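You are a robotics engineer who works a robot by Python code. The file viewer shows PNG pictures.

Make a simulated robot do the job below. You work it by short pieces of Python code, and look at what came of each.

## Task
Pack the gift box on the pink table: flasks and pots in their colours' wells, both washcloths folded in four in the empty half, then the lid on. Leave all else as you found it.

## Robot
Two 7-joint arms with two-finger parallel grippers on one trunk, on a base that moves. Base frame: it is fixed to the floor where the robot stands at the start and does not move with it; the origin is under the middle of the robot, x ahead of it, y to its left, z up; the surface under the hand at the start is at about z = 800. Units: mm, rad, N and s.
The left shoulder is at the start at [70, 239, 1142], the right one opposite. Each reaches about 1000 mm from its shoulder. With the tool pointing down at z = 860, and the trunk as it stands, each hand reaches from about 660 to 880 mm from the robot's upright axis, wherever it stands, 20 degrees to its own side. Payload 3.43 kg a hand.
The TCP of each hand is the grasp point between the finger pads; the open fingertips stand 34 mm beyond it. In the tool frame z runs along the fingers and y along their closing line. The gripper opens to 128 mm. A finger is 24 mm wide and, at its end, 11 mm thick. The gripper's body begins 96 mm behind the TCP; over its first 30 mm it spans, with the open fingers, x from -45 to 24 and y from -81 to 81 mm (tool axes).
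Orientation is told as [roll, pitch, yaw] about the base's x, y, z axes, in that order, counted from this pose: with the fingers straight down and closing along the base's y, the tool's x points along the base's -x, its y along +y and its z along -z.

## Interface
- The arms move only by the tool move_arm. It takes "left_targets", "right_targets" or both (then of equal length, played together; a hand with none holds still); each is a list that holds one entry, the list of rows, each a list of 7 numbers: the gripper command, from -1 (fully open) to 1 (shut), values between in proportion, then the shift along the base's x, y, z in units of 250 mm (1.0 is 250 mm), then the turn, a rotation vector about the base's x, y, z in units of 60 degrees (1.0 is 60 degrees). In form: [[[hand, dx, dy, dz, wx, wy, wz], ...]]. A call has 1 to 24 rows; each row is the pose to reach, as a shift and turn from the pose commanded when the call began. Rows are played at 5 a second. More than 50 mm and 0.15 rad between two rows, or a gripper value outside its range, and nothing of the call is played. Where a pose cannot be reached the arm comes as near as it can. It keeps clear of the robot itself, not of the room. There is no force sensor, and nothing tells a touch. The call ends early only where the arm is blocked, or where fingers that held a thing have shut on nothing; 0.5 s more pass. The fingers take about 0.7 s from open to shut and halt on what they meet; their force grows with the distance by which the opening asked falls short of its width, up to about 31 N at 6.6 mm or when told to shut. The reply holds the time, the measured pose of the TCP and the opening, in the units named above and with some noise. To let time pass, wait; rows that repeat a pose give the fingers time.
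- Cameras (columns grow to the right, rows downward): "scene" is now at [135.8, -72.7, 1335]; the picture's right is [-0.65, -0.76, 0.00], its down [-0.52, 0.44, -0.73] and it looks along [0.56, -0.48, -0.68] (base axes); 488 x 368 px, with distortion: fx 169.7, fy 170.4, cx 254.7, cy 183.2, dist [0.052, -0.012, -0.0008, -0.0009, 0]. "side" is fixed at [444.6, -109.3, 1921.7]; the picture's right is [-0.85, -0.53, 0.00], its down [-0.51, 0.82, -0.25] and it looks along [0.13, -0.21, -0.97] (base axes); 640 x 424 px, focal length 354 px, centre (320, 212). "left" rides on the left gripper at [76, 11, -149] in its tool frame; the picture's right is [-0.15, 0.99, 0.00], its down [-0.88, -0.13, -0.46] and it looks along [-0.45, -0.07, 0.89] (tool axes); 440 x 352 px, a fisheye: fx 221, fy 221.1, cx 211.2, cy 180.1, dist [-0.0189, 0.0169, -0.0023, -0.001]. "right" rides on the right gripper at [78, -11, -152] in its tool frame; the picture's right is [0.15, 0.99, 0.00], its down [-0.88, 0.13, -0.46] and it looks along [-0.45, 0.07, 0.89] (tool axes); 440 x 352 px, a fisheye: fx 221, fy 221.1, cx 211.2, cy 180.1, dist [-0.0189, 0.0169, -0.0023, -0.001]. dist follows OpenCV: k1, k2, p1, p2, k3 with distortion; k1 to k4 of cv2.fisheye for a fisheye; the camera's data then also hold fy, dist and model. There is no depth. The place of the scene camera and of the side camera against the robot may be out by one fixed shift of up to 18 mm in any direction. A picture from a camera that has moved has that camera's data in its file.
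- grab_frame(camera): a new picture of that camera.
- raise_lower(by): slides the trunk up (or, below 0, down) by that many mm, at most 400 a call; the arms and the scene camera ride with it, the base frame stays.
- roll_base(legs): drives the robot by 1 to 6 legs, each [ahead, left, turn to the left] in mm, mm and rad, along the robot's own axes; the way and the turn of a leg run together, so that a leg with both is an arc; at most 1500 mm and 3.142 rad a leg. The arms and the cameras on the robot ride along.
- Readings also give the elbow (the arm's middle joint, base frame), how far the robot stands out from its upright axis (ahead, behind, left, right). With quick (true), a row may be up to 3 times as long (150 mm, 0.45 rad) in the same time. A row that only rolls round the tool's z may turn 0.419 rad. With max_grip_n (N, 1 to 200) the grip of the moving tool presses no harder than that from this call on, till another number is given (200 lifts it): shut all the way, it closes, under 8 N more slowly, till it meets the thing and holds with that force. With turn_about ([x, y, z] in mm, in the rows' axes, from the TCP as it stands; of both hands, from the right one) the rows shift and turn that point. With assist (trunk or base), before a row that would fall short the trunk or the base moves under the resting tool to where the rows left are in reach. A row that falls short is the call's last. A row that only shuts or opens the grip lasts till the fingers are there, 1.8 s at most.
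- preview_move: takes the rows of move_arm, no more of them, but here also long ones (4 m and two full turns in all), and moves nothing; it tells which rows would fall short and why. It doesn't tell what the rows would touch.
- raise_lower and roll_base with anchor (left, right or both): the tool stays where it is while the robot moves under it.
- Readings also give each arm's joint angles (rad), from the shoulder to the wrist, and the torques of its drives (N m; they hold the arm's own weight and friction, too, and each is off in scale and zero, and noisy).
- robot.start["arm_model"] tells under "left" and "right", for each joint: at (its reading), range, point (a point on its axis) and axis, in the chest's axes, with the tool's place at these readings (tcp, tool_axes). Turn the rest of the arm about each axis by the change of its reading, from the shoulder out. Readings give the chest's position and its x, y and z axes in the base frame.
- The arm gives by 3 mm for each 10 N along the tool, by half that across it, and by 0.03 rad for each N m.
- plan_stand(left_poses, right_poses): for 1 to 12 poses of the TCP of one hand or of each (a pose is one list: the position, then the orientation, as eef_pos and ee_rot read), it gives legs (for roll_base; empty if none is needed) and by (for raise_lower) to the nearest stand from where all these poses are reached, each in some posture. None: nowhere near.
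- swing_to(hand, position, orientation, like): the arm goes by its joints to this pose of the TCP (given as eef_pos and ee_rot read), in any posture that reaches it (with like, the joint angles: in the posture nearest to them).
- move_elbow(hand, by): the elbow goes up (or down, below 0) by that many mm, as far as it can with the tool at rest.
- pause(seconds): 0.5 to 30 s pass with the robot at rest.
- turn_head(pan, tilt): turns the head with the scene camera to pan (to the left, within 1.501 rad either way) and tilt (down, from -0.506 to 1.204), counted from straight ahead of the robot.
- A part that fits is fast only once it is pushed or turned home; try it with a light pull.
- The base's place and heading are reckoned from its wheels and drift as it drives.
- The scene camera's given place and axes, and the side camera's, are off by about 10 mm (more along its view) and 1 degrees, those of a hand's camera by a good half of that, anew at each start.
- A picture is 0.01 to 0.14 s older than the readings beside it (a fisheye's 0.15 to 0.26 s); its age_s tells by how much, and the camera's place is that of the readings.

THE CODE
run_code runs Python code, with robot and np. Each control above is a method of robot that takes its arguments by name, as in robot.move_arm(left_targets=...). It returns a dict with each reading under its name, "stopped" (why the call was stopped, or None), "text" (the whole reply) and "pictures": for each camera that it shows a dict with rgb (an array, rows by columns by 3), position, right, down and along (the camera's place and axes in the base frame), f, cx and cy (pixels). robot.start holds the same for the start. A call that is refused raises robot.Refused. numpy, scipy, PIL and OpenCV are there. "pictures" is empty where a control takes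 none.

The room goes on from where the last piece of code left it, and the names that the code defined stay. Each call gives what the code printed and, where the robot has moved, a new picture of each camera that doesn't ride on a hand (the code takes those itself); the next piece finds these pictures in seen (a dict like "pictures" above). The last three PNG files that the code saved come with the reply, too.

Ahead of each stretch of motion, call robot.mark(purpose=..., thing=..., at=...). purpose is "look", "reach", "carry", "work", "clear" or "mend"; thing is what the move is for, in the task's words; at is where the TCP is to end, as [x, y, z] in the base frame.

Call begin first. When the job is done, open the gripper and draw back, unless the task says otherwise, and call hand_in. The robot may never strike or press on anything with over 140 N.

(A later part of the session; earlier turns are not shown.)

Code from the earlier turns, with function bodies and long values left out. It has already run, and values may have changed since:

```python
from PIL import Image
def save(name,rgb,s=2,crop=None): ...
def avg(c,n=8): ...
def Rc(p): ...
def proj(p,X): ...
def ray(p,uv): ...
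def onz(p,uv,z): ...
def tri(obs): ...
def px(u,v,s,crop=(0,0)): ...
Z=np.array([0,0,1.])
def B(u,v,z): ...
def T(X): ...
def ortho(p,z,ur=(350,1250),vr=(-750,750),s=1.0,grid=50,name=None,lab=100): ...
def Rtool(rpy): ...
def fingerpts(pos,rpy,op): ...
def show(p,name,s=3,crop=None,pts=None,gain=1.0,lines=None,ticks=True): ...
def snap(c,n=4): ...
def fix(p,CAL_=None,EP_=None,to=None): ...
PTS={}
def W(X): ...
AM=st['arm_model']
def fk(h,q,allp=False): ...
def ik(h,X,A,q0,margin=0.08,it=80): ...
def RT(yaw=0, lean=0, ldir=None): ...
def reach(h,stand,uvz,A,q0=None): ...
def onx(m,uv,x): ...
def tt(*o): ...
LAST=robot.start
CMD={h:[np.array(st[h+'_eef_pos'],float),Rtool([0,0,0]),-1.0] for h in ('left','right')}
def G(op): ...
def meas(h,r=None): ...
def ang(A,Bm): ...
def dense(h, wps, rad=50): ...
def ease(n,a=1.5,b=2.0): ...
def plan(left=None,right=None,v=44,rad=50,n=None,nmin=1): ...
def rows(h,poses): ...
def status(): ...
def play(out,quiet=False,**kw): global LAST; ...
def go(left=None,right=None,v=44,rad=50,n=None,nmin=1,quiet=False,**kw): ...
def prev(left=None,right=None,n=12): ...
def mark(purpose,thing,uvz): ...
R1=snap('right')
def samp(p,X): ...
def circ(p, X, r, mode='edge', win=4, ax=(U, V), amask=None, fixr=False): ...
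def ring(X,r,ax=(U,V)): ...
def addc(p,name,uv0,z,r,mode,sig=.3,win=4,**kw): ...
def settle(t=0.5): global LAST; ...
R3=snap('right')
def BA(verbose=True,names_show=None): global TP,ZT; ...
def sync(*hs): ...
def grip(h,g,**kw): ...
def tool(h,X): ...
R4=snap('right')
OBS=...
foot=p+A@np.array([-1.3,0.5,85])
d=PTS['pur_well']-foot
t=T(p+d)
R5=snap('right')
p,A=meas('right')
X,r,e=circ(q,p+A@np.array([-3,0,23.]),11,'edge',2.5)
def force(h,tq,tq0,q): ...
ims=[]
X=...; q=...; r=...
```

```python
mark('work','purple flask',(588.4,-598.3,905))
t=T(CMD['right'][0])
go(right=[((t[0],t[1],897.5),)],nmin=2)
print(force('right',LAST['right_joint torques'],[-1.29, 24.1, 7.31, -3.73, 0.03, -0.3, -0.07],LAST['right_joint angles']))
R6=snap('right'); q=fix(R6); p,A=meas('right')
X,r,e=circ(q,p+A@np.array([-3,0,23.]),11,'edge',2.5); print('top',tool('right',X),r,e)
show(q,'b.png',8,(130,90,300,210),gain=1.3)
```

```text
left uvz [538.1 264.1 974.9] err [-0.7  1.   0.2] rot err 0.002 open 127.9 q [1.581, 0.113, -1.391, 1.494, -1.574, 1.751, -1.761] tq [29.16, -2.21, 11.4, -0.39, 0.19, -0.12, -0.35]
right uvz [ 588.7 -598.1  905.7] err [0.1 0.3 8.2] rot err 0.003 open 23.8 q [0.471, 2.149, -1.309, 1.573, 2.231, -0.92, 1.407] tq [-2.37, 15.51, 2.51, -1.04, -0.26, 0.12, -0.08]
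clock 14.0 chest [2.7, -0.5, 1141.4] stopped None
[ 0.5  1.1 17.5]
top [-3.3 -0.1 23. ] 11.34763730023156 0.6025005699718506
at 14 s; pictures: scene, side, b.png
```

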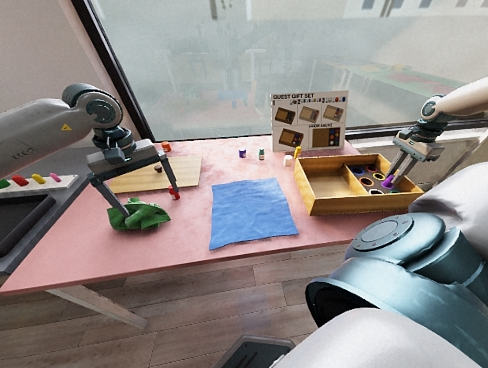

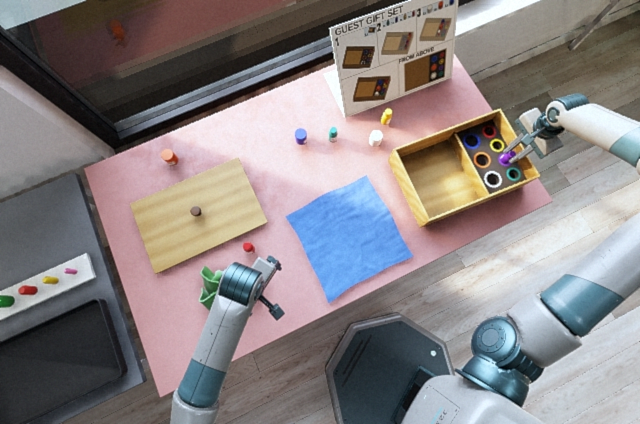

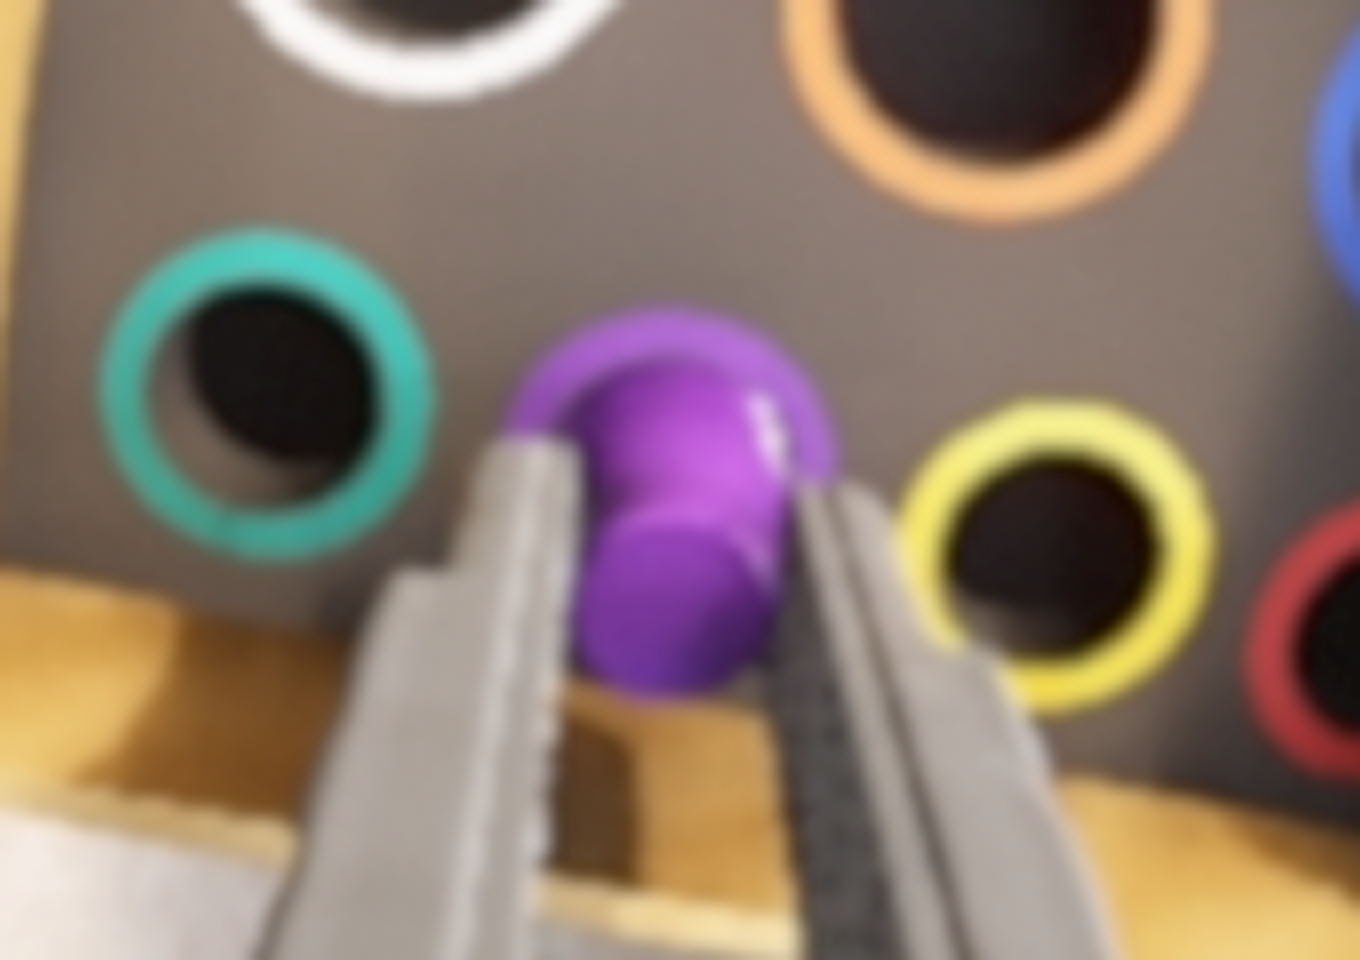

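```python
def release(h,op,dz=None):
    p,A=meas(h); c=CMD[h][0].copy(); c[2]=p[2]-0.3
    play({h:[(c,CMD[h][1],CMD[h][2]),(c,CMD[h][1],G(op))] if p[2]-CMD[h][0][2]>3 else [(CMD[h][0],CMD[h][1],G(op))]},quiet=True)
mark('clear','purple flask',(588.7,-598,960))
c=CMD['right'][0].copy(); c[2]=905
play({'right':[(c,CMD['right'][1],1.0)]},quiet=True)
grip('right',G(36))
y=T(PTS['yel_top'])
mark('reach','yellow flask',(y[0],y[1],881))
go(right=[((588.7,-598.3,968),),((y[0],y[1],968),RT(-75),G(50)),((y[0],y[1],881),)],rad=40)
R7=snap('right'); q=fix(R7); p,A=meas('right')
X,r,e=circ(q,PTS['yel_top'],11,'edge',3); print('top',tool('right',X),r,e)
show(q,'b.png',3,lines=[ring(X,r)])
```

```text
left uvz [538.9 263.1 975. ] err [0.  0.  0.3] rot err 0.003 open 127.9 q [1.583, 0.117, -1.391, 1.497, -1.573, 1.752, -1.759] tq [29.47, -1.71, 10.94, 0.69, 0.28, -0.16, -0.34]
right uvz [ 588.6 -598.7  905. ] err [ 0.  -0.4  0. ] rot err 0.007 open 35.9 q [0.473, 2.154, -1.309, 1.578, 2.231, -0.922, 1.408] tq [-0.64, 24.28, 7.07, -3.5, -0.01, -0.2, -0.06]
clock 15.4 chest [3.1, -3.0, 1141.1] stopped None
left uvz [538.8 263.3 974.8] err [-0.   0.2  0.1] rot err 0.003 open 127.9 q [1.583, 0.117, -1.389, 1.503, -1.573, 1.752, -1.754] tq [29.69, -3.2, 11.23, -0.07, 0.33, -0.03, -0.37]
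right uvz [ 898.8 -328.   879.9] err [ 0.7  0.3 -1.1] rot err 0.005 open 50.7 q [-1.107, 2.157, 0.34, 0.841, 2.368, -1.187, 1.403] tq [18.44, 10.63, 5.41, -4.63, 0.05, -0.11, -0.01]
clock 18.8 chest [4.9, -2.8, 1140.9] stopped None
top [-1.9 -2.4 17.4] 10.700643574678674 0.2850406314075937
at 19 s; pictures: scene, side, b.png
```

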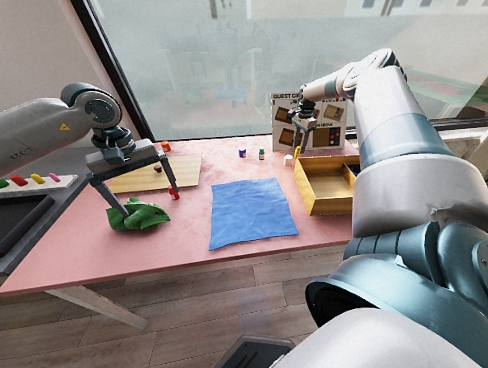

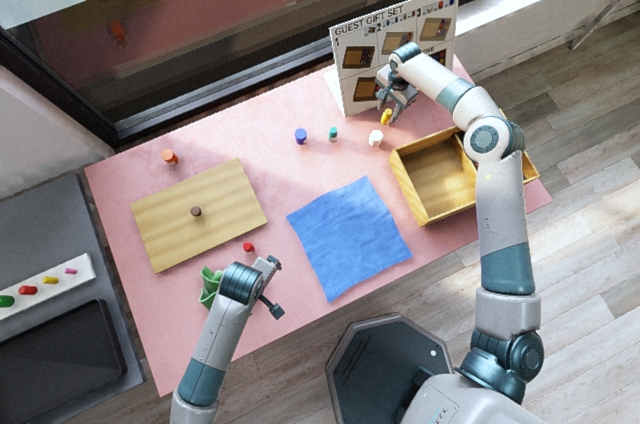

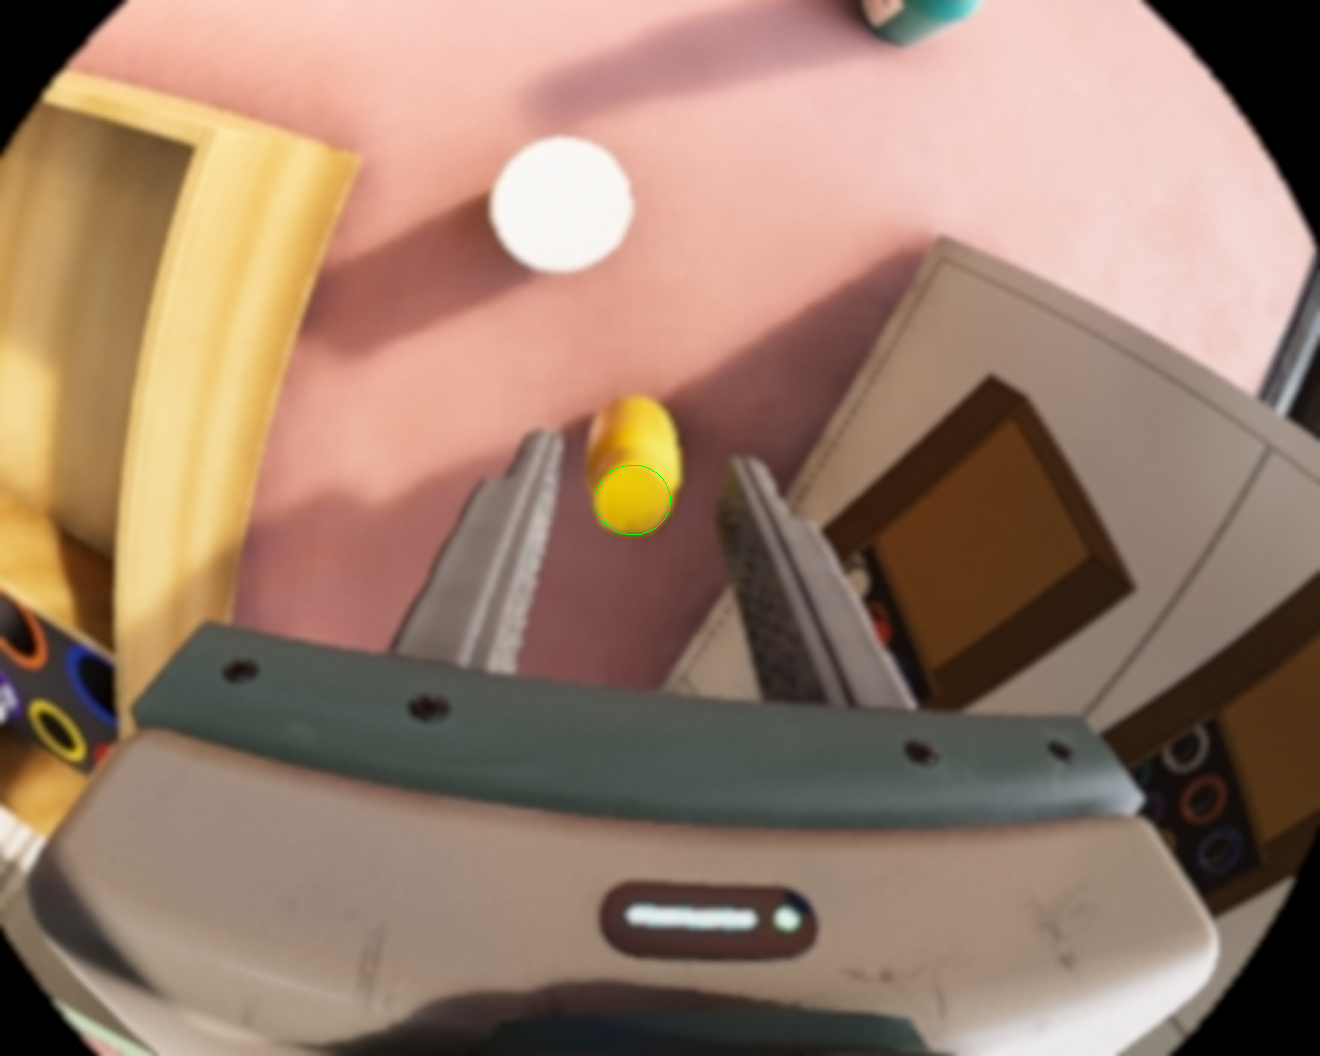

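```python
def footedge(q,h,zt,r,x0=-2):
    # x of the foot in the tool, from the near edge of its outline
    p,A=meas(h); xs=np.arange(x0-6,x0+6,.1); th=np.radians(np.arange(-35,36,7))
    X=p+np.stack([xs[:,None]+r*np.cos(th),0*xs[:,None]+r*np.sin(th),np.full((len(xs),len(th)),zt)],-1)@A.T
    g=np.linalg.norm(np.gradient(samp(q,X),axis=0),axis=-1).mean(1); w=np.clip(g/g.max()-.6,0,1); return (w*xs).sum()/w.sum()
def pickcarry(thing,well,top,rtop,rfoot,yaw,zc=1005,up=None,hover=12,via=[],force_n=15):
    global HELD
    grip('right',1.0,max_grip_n=force_n,quiet=True); p,A=meas('right'); print('opening',LAST['right_opening'],T(p))
    q=fix(snap('right')); X,r,e=circ(q,np.r_[p[:2],top]+A@np.array([-1,0,0]),rtop,'edge',3); tt_=tool('right',X); zf=p[2]-795.3
    print('top',tt_,r,e,'foot',footedge(q,'right',zf,rfoot))
    HELD=dict(top=tt_,zf=zf,rtop=rtop,rfoot=rfoot,well=well,thing=thing); im0=show(q,None,10,(180,110,250,190))
    w=T(W(PTS[well])-RT(yaw)@np.array([tt_[0],0,0])); t=T(CMD['right'][0]); sync('right')
    mark('carry',thing,(w[0],w[1],819.3+zf))
    go(right=[((t[0],t[1],up or zc),)]+via+[((w[0],w[1],zc),RT(yaw)),((w[0],w[1],839.6+zf+hover+6),),((w[0],w[1],839.6+zf+hover),)],rad=45)
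    return im0
def check(im0=None):
    H=HELD; pic=snap('right'); q=fix(pic); p,A=meas('right')
    X,r,e=circ(q,p+A@H['top'],H['rtop'],'edge',2.5); fx=footedge(q,'right',H['zf'],H['rfoot'],H['top'][0])
    print('top',tool('right',X),r,e,'foot',fx,'well in tool',tool('right',W(PTS[H['well']])))
    for n,rr in [('wh_well',24.4),('or_well',24.4),('blue_well',24.4),('yel_well',19.4),('red_well',19.4),('teal_well',19.4)]:
        if n!=H['well'] and n not in FULL:
            Y,r_,e_=circ(q,W(PTS[n]),rr,'ring',5); print('  ',n,T(Y-W(PTS[n])),'%.1f %.2f'%(r_,e_))
    im=show(q,None,10,(180,110,250,190),lines=[ring(p+A@np.array([fx,0,H['zf']]),H['rfoot']),ring(X,r),ring(W(PTS[H['well']]),H['rfoot']+1.6)])
    Image.fromarray(np.hstack([im0,im]) if im0 is not None else im).save('a.png'); show(q,'b.png',2.5)
    return pic
FULL=['pur_well']
im0=pickcarry('yellow flask','yel_well',861,11,14.4,-90)
TQ0=LAST['right_joint torques']
pic=check(im0)
```

```text
opening 24.6 [ 899.2 -328.4  880.8]
top [-2.7 -0.4 19.8] 10.977133891997704 0.3549686039872865 foot -2.0506711636671655
left uvz [538.8 263.2 974.8] err [-0.1  0.1  0.1] rot err 0.003 open 127.9 q [1.581, 0.117, -1.391, 1.497, -1.574, 1.751, -1.759] tq [29.61, -3.19, 11.18, -0.46, 0.36, -0.16, -0.43]
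right uvz [ 641.4 -600.5  936.8] err [-1.7 -0.2 -0.3] rot err 0.004 open 24.6 q [0.476, 2.075, -1.145, 1.412, 2.175, -1.11, 1.435] tq [-0.14, 25.54, 8.36, -3.46, 0.0, -0.27, -0.04]
clock 23.8 chest [3.2, -3.1, 1141.2] stopped None
top [-2.5 -0.1 19.8] 11.21168206066159 0.3709764006869173 foot 0.12156761206248548 well in tool [-2.8  1.9 97.2]
   wh_well [-0.3 -0.   0. ] 24.5 0.09
   or_well [-0.3 -0.   0. ] 24.4 0.05
   blue_well [-0.4 -0.1  0. ] 24.4 0.06
   red_well [-0.5 -0.   0. ] 19.5 0.17
   teal_well [-0.3  0.   0. ] 19.4 0.06
at 24 s; pictures: scene, side, a.png, b.png
```

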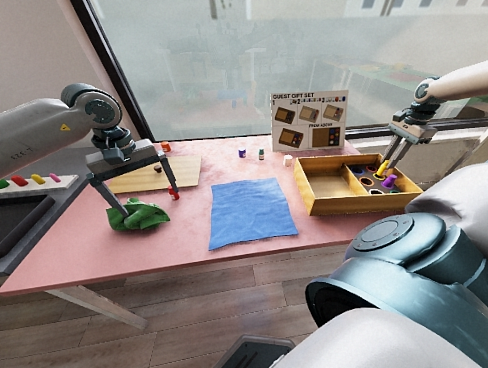

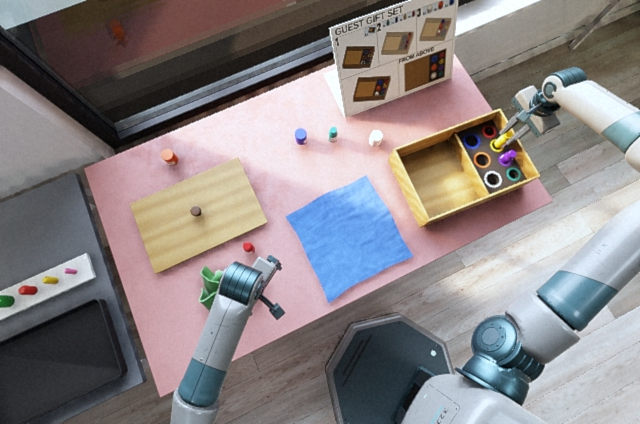

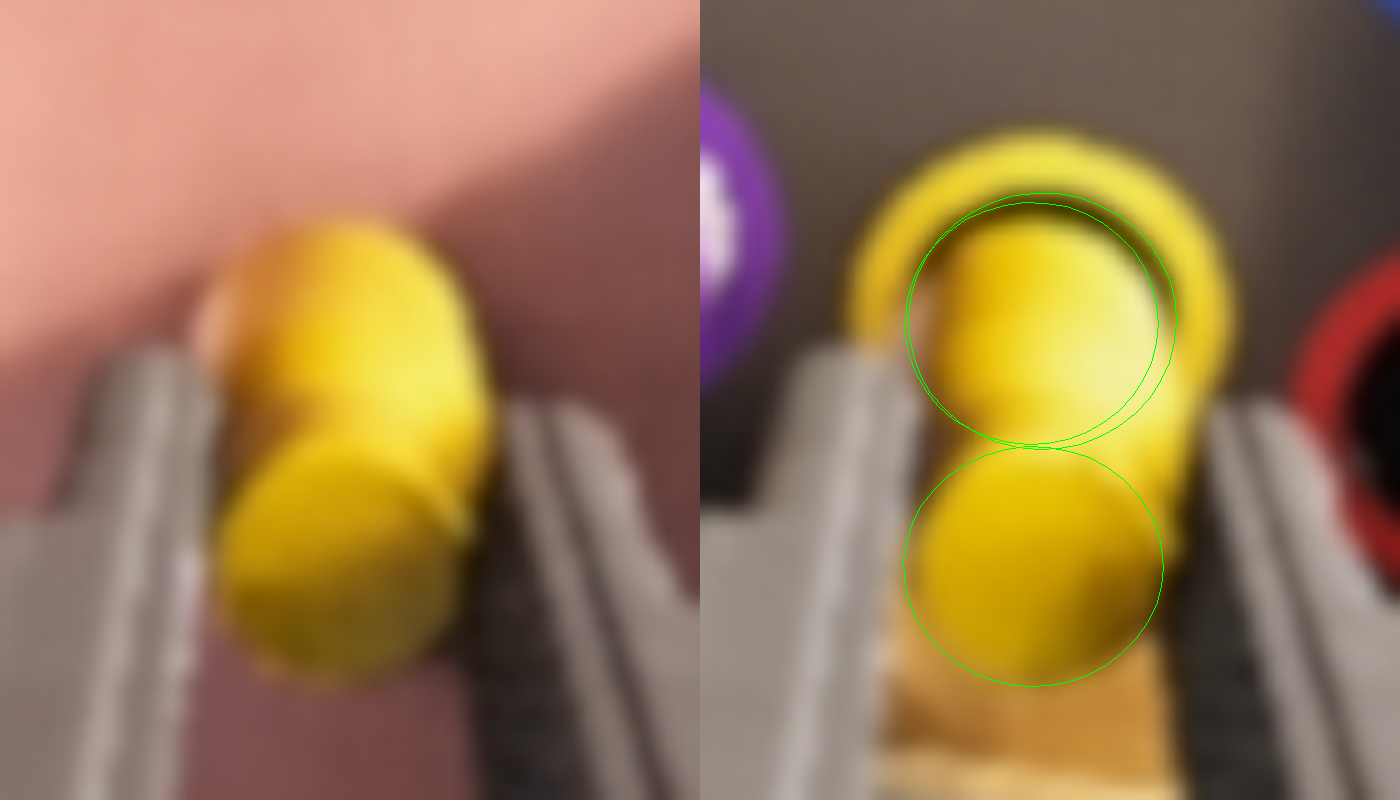

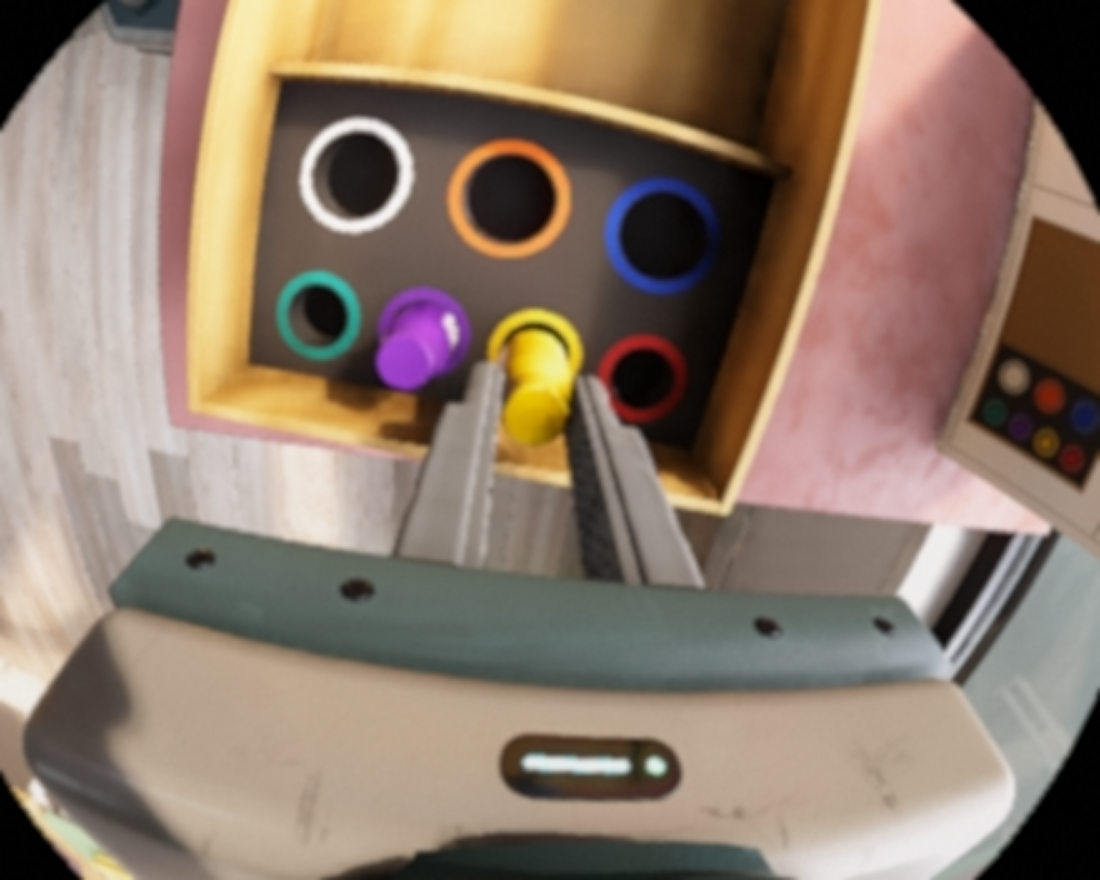

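```python
def insert(fx,fy=0,extra=2.5,du=(0,0)):
    H=HELD; p,A=meas('right'); tq0=LAST['right_joint torques']
    d=W(PTS[H['well']])+B(du[0],du[1],0)-(p+A@np.array([fx,fy,H['zf']])); d[2]=0; sync('right'); t=T(p+d); print('shift',T(d))
    go(right=[((t[0],t[1],t[2]-5),),((t[0],t[1],819.3+H['zf']-extra),)],v=11,rad=4,quiet=True)
    p,A=meas('right'); print('foot z',p[2]-H['zf'],'err',T(p-CMD['right'][0]),'F',force('right',LAST['right_joint torques'],tq0,LAST['right_joint angles']))
    return p[2]-H['zf']
z=insert(-2.0,0,du=(-.3,0))
show(fix(snap('right')),'b.png',8,(130,90,300,210))
prev(right=[((643,-600,970),),((918,-135,970),RT(-60)),((918,-135,881),)],n=20)
```

```text
shift [ 1.6 -0.8  0. ]
foot z 819.4 err [0.7 0.1 2.6] F [ 0.8 -1.2  3.9]
every row is in reach
at 25 s; pictures: scene, side, b.png
```

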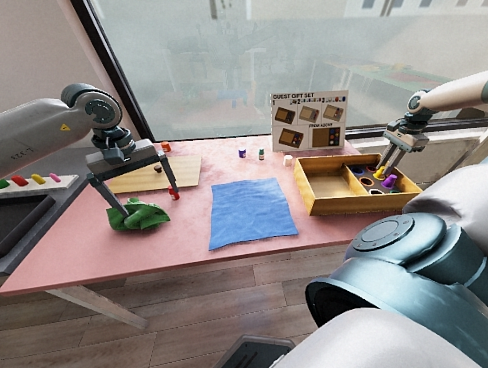

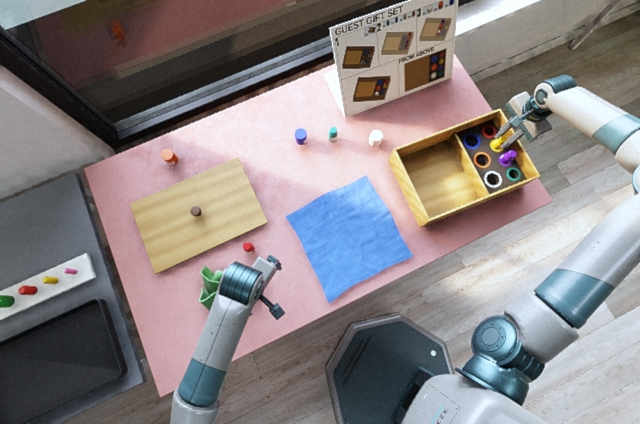

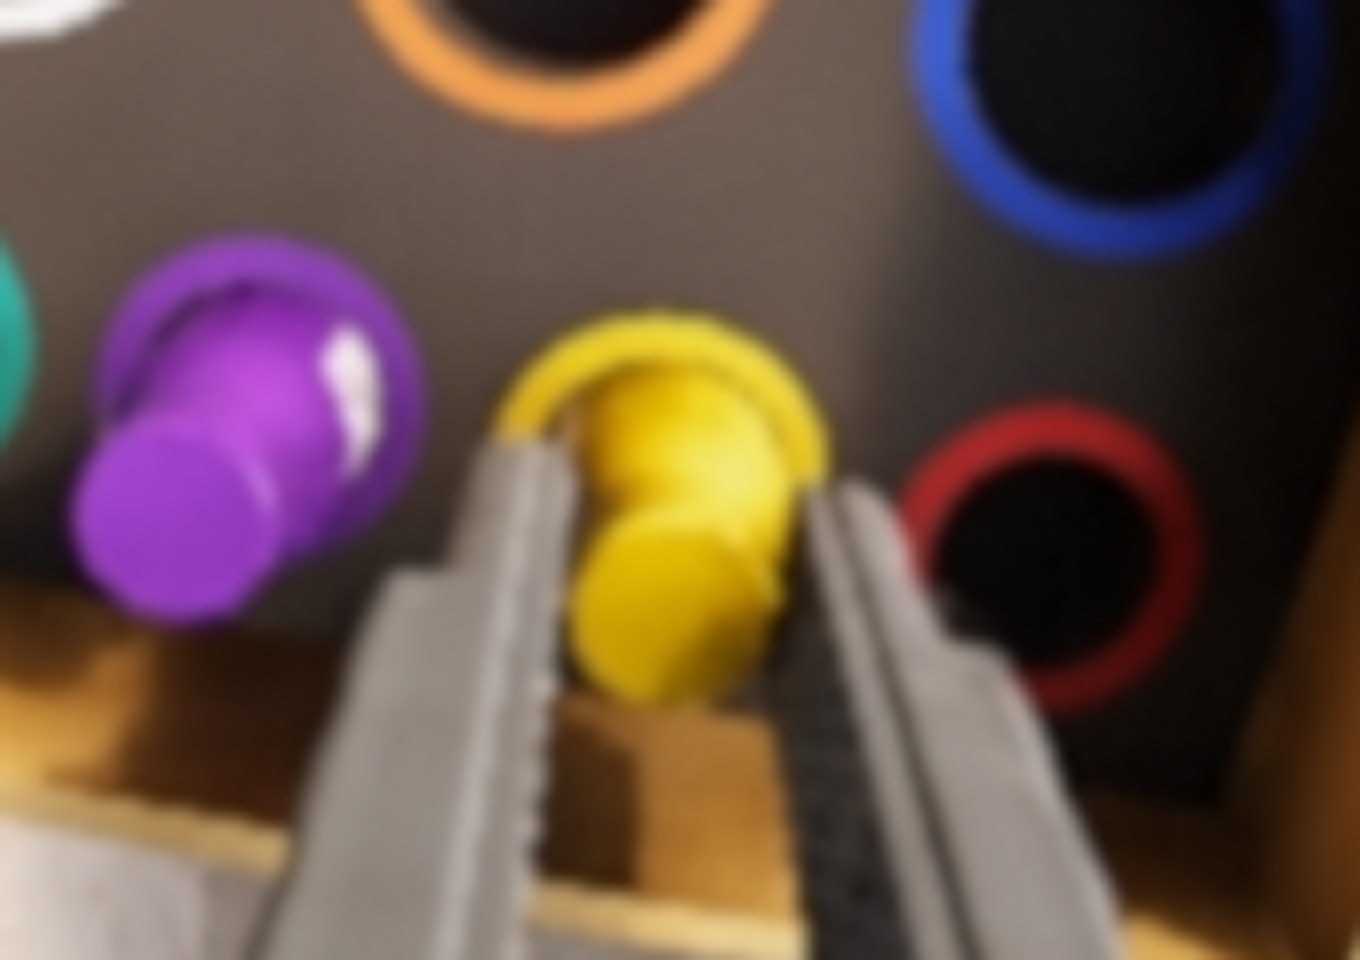

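```python
def letgo_reach(op,thing,uv,z,A,op2,zc=970,left=None,via=[]):
    p,_=meas('right'); t=T(p); mark('clear',HELD['thing'],(t[0],t[1],zc)); FULL.append(HELD['well'])
    grip('right',G(op),quiet=True); sync('right'); t=T(CMD['right'][0])
    mark('reach',thing,(uv[0],uv[1],z))
    go(left=left,right=[((t[0],t[1],zc),)]+via+[((uv[0],uv[1],zc),A,G(op2)),((uv[0],uv[1],z+5),),((uv[0],uv[1],z),)],rad=40)
def pregrasp(top,r):
    q=fix(snap('right')); p,A=meas('right')
    X,r,e=circ(q,np.r_[p[:2],top],r,'edge',5); print('top',tool('right',X),T(X),r,e)
    show(q,'b.png',3,lines=[ring(X,r)]); return X
letgo_reach(35,'teal flask',T(PTS['teal_top']),881.5,RT(-60),50)
X=pregrasp(861,11)
```

```text
clock: 29.8
left_eef_pos: [596.1, -64.9, 974.8]
left_ee_rot: [0.002, 0.002, 0.0]
left_opening: 127.9
left_joint angles: [1.583, 0.115, -1.389, 1.504, -1.573, 1.752, -1.752]
left_joint torques: [30.21, -2.63, 11.33, -0.28, 0.28, -0.11, -0.38]
left_elbow: [499.0, 257.0, 1153.0]
right_eef_pos: [704.8, -603.5, 900.4]
right_ee_rot: [0.003, -0.002, -1.611]
right_opening: 48.8
right_joint angles: [-1.14, 2.557, 0.052, 0.848, 2.826, -1.107, 1.232]
right_joint torques: [25.51, 7.62, 2.32, -6.06, 0.0, -0.12, 0.03]
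right_elbow: [409.0, -475.0, 1262.0]
right hand out of reach, approached as far as the arm can: row 16 (row 16: joint 1, 2, 5 at its end (1 is at the shoulder); short by 9.0 mm and 0.0 rad)
right joints allow a turn about the tool's z of: [1.745, -4.189]
trunk travel left (down, up): [-622.0, 318.0]
robot x, y, heading: [1.3, -1.2, -0.001]
stands out: [770.0, 300.0, 320.0, 660.0]
chest position: [5.4, -2.4, 1141.2]
chest axes: [[1.0, 0.0, -0.0048], [0.0, 1.0, 0.0021], [0.0048, -0.0021, 1.0]]
head pan, tilt: [-0.71, 0.744]
left uvz [539.  262.7 974.8] err [ 0.1 -0.4  0.1] rot err 0.003 open 127.9 q [1.583, 0.115, -1.389, 1.504, -1.573, 1.752, -1.752] tq [30.21, -2.63, 11.33, -0.28, 0.28, -0.11, -0.38]
right uvz [ 918.  -135.1  900.4] err [-0.4  0.1 18.9] rot err 0.004 open 48.8 q [-1.14, 2.557, 0.052, 0.848, 2.826, -1.107, 1.232] tq [25.51, 7.62, 2.32, -6.06, 0.0, -0.12, 0.03]
clock 29.8 chest [5.4, -2.4, 1141.2] stopped None
Traceback (most recent call last):
  File "code26", line 11, in <module>
    letgo_reach(35,'teal flask',T(PTS['teal_top']),881.5,RT(-60),50)
    ~~~~~~~~~~~^^^^^^^^^^^^^^^^^^^^^^^^^^^^^^^^^^^^^^^^^^^^^^^^^^^^^
  File "code26", line 6, in letgo_reach
    go(left=left,right=[((t[0],t[1],zc),)]+via+[((uv[0],uv[1],zc),A,G(op2)),((uv[0],uv[1],z+5),),((uv[0],uv[1],z),)],rad=40)
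    ~~^^^^^^^^^^^^^^^^^^^^^^^^^^^^^^^^^^^^^^^^^^^^^^^^^^^^^^^^^^^^^^^^^^^^^^^^^^^^^^^^^^^^^^^^^^^^^^^^^^^^^^^^^^^^^^^^^^^^^^
  File "code10", line 57, in go
    def go(left=None,right=None,v=44,rad=50,n=None,nmin=1,quiet=False,**kw): return play(plan(left,right,v,rad,n,nmin),quiet,**kw)
                                                                                    ~~~~^^^^^^^^^^^^^^^^^^^^^^^^^^^^^^^^^^^^^^^^^^
  File "code10", line 54, in play
    print(r['text']); status(); raise RuntimeError('move ended off its aim')
                                ^^^^^^^^^^^^^^^^^^^^^^^^^^^^^^^^^^^^^^^^^^^^
RuntimeError: move ended off its aim
at 30 s; pictures: scene, side
```

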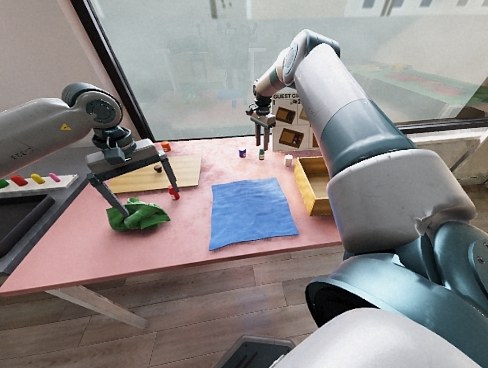

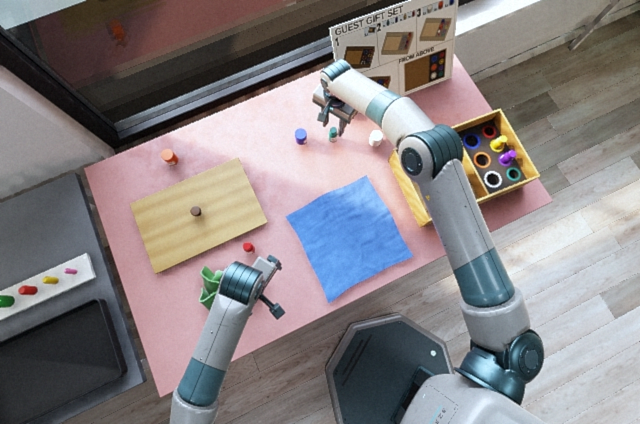

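```python
def resync():
    for h in ('left','right'):
        CMD[h][0],A=meas(h)
        if ang(A,CMD[h][1])>0.012: CMD[h][1]=A
X=pregrasp(861,11)
mark('reach','teal flask',(918,-135,881))
LAST=robot.raise_lower(by=-19); resync(); CMD['right'][2]=G(49); status()
X=pregrasp(861,11)
```

```text
top [-1.6 -2.3 39.4] [ 916.9 -137.7  861. ] 10.951033568190393 0.10916269942947847
left uvz [538.8 263.3 955.9] err [0. 0. 0.] rot err 0.003 open 127.9 q [1.583, 0.117, -1.391, 1.504, -1.573, 1.751, -1.752] tq [28.61, -3.8, 10.44, -0.67, 0.19, -0.14, -0.3]
right uvz [ 917.2 -134.9  881.9] err [0. 0. 0.] rot err 0.004 open 48.8 q [-1.138, 2.557, 0.052, 0.853, 2.824, -1.101, 1.234] tq [24.83, 6.59, 2.86, -6.02, 0.09, -0.3, -0.06]
clock 30.9 chest [5.3, -2.0, 1122.9] stopped None
top [-1.4 -1.7 20.9] [ 916.6 -136.9  861. ] 11.075446664666773 0.1592735718498306
at 31 s; pictures: scene, side, b.png
```

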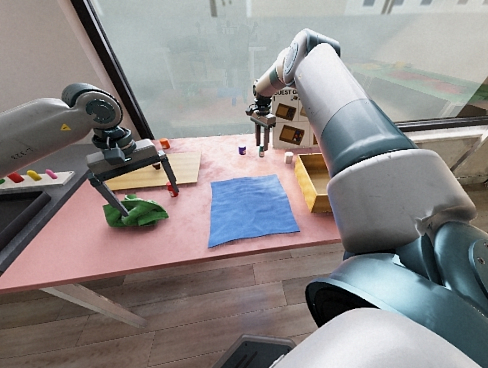

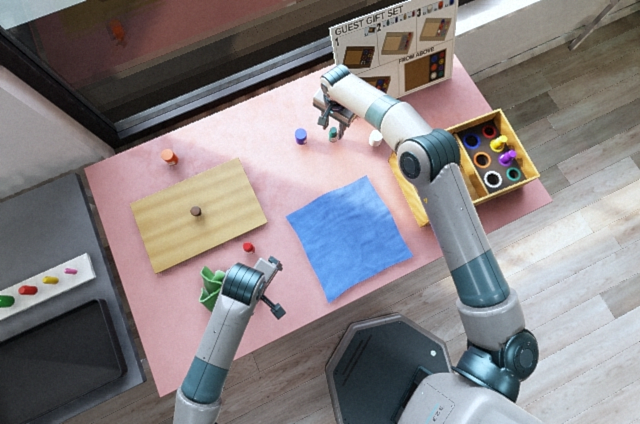

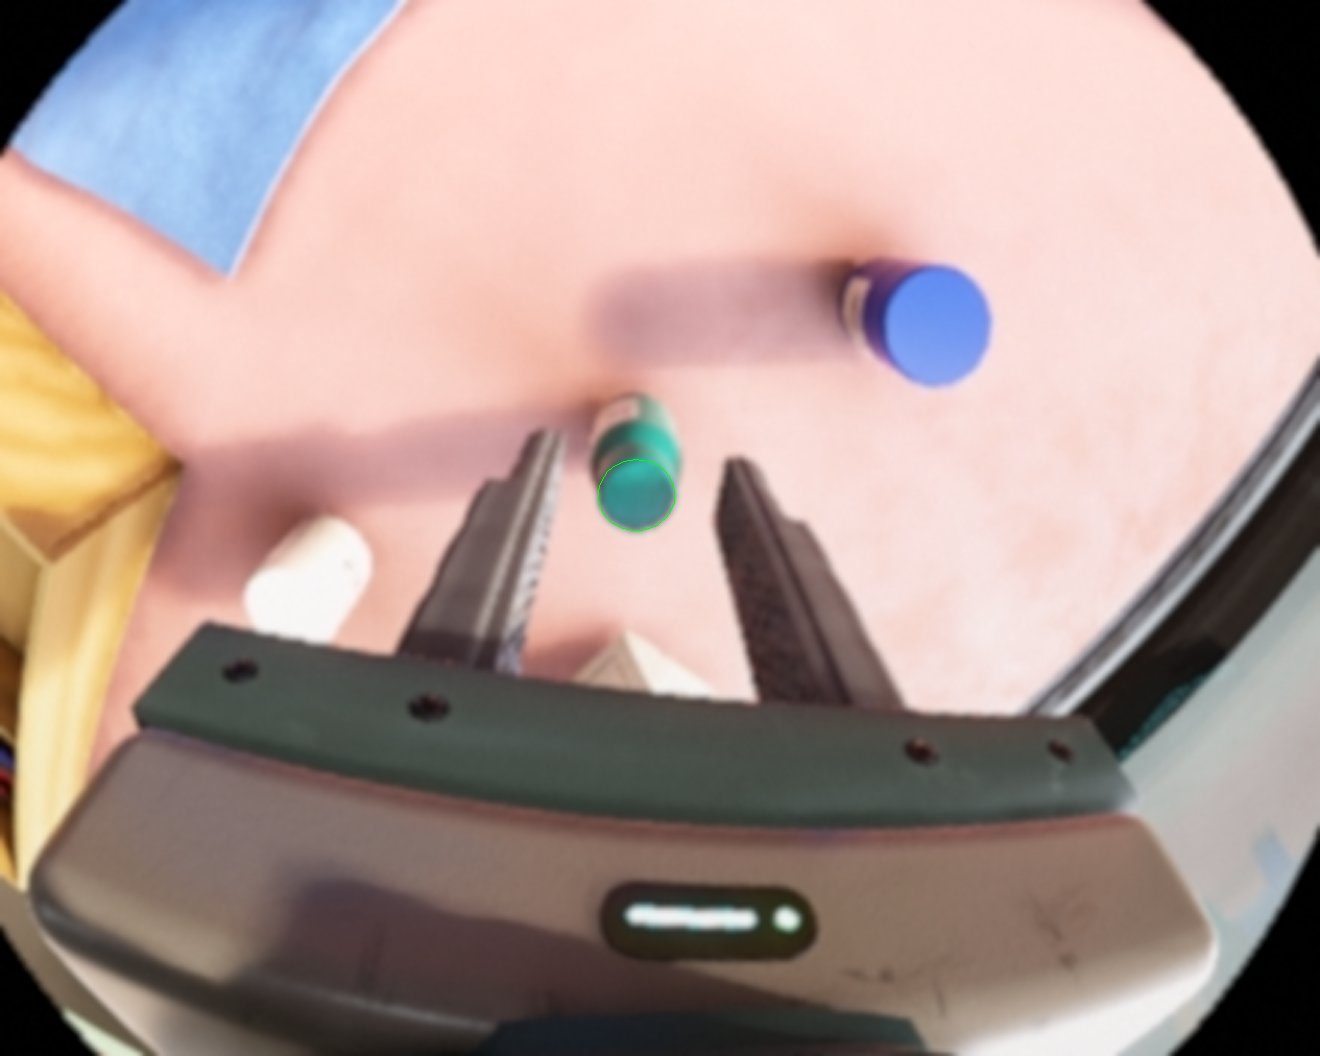

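```python
im0=pickcarry('teal flask','teal_well',861,11,14.4,-94)
pic=check(im0)
```

```text
opening 24.2 [ 917.6 -134.5  881.9]
top [-1.4  0.  20.9] 11.224481945864786 0.30062585408631026 foot -1.9215612432894853
left uvz [538.8 263.2 955.6] err [ 0.1 -0.1 -0.3] rot err 0.003 open 127.9 q [1.581, 0.117, -1.391, 1.496, -1.574, 1.751, -1.761] tq [30.22, -3.44, 11.26, -0.13, 0.22, -0.08, -0.26]
right uvz [ 534.5 -595.4  938.1] err [-0.5 -0.9 -0.1] rot err 0.003 open 24.2 q [0.735, 2.292, -1.347, 1.723, 2.07, -1.08, 1.574] tq [-4.77, 18.62, 8.75, -2.95, 0.06, -0.23, 0.0]
clock 36.9 chest [2.6, -2.8, 1122.5] stopped None
top [-2.  -0.1 20.9] 10.982231699183217 0.4407984015806528 foot -0.03054439179298247 well in tool [-0.7  0.2 98.5]
   wh_well [ 0.2 -0.4  0. ] 24.5 0.07
   or_well [ 0.  -0.6  0. ] 24.4 0.08
   blue_well [-0.1 -0.8  0. ] 24.3 0.08
   red_well [-0.5 -0.7  0. ] 19.4 0.14
at 37 s; pictures: scene, side, a.png, b.png
```

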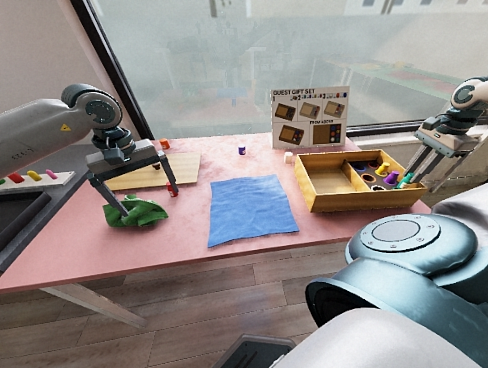

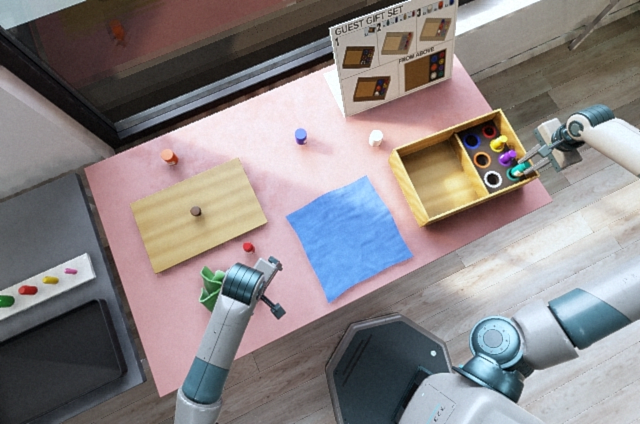

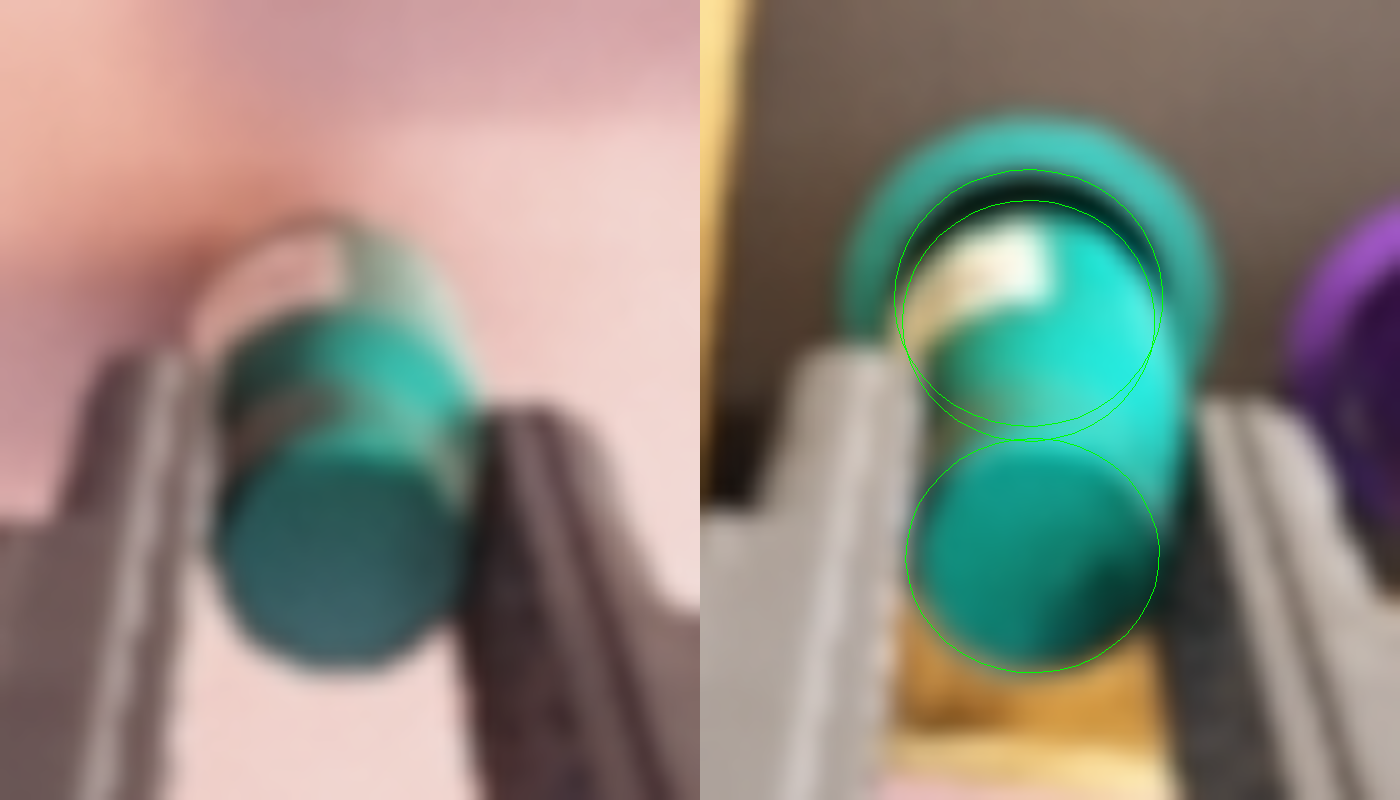

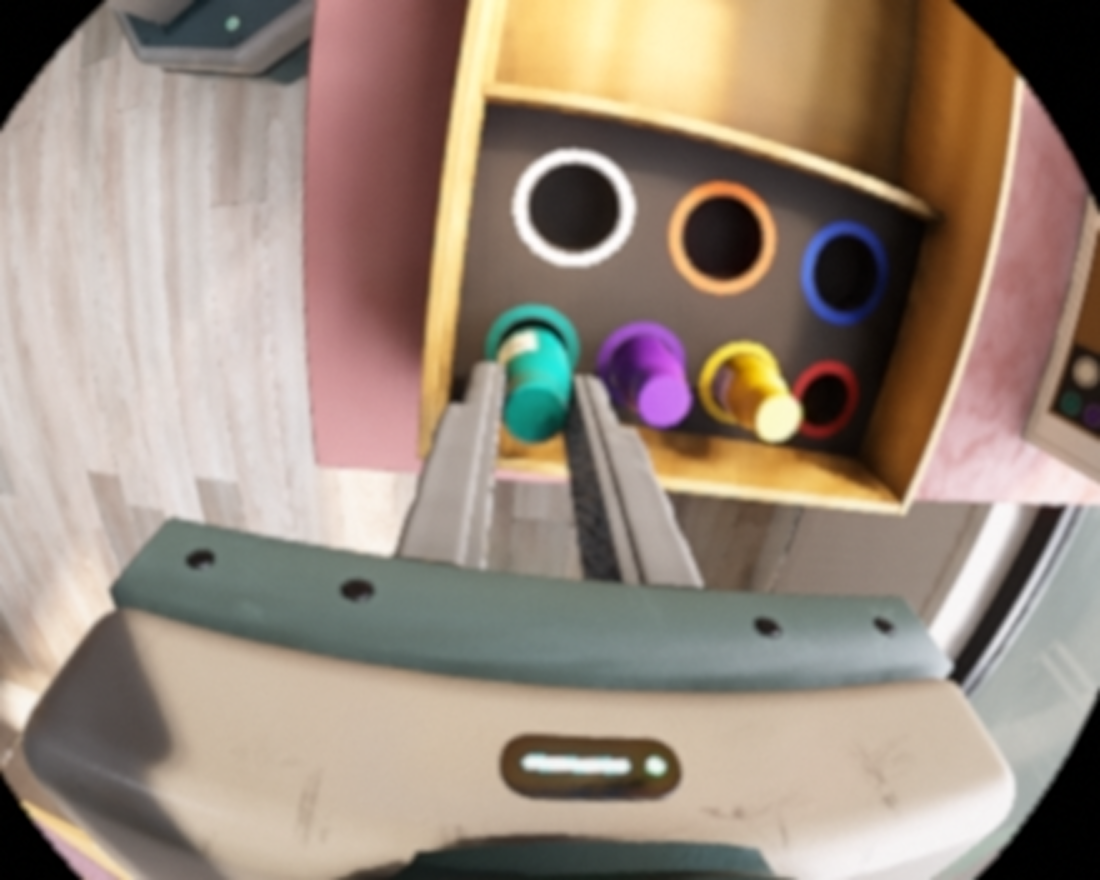

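```python
z=insert(-1.6,0,du=(0.1,-.4))
def chest():
    return np.array(LAST['chest position']),np.array(LAST['chest axes']).T
def sim(h,out,q=None,every=3):
    q=np.array(LAST[h+'_joint angles'] if q is None else q); c,Ac=chest(); lo,hi=np.array(AM[h]['range']).T
    for i,(p,A,g) in enumerate(out[h]):
        q,e,er=ik(h,Ac.T@(p-c),Ac.T@A,q,margin=0.02)
        if i%every==0 or i==len(out[h])-1 or e>1: print(i,T(p),np.round(q,2).tolist(),round(e,1),round(er,2),'elbow',T(Ac@fk(h,q,True)[2][3]+c))
    return q
out=plan(right=[((535,-595,985),),((620,-200,1000),RT(-50)),((685,268,970),RT(10)),((685,268,881),)])
q=sim('right',out)
print(robot.preview_move(right_targets=[rows('right',out['right'][1::2])])['text'])
```

```text
shift [0.4 0.5 0. ]
foot z 818.9 err [-0.2 -0.1  2.1] F [ 0.6 -0.3  2.8]
0 [ 534.9 -594.9  917.9] [0.73, 2.26, -1.38, 1.72, 2.05, -1.05, 1.59] 0.2 0.0 elbow [ 238.  -549.6 1309.6]
3 [ 552.1 -515.7  988. ] [0.65, 2.31, -1.12, 1.86, 2.07, -1.16, 1.63] 0.0 0.0 elbow [ 236.3 -531.  1344.2]
6 [ 579.4 -388.5  992.8] [0.51, 2.23, -0.82, 2.04, 2.02, -1.17, 1.75] 0.0 0.0 elbow [ 289.9 -518.5 1345.8]
9 [ 606.8 -261.3  997.7] [0.21, 2.08, -0.33, 2.1, 1.98, -1.26, 1.88] 0.1 0.0 elbow [ 378.  -492.9 1325.4]
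12 [ 629.3 -133.2  995.7] [-0.33, 2.16, 0.22, 2.06, 2.01, -1.19, 1.85] 0.1 0.0 elbow [ 465.5 -407.5 1342.8]
15 [647.2  -4.5 987.5] [-0.65, 2.39, 0.5, 1.92, 2.11, -1.09, 1.68] 0.0 0.0 elbow [ 521.7 -285.9 1363. ]
18 [665.  124.2 979.2] [-0.96, 2.55, 0.85, 1.66, 2.06, -1.22, 1.51] 0.1 0.0 elbow [ 569.9 -184.7 1315.2]
19 [671.  167.1 976.5] [-1.13, 2.55, 1.11, 1.58, 1.93, -1.36, 1.48] 6.2 0.02 elbow [ 590.7 -167.  1267.5]
20 [676.9 210.  973.7] [-1.13, 2.55, 1.11, 1.59, 1.93, -1.29, 1.39] 33.3 0.08 elbow [ 590.7 -167.  1267.6]
21 [682.6 250.8 962.7] [-1.13, 2.55, 1.1, 1.61, 1.92, -1.21, 1.3] 60.7 0.15 elbow [ 590.9 -167.1 1267.2]
22 [685.  267.9 924.4] [-1.13, 2.55, 1.02, 1.64, 1.91, -1.09, 1.29] 78.4 0.19 elbow [ 591.7 -167.8 1264.9]
23 [685.  268.  891.9] [-1.13, 2.55, 0.95, 1.67, 1.9, -1.01, 1.29] 86.1 0.19 elbow [ 592.3 -168.6 1263. ]
24 [685. 268. 881.] [-1.13, 2.55, 0.93, 1.68, 1.89, -0.98, 1.3] 89.1 0.2 elbow [ 592.5 -168.8 1262.4]
every row is in reach
at 38 s; pictures: scene, side
```

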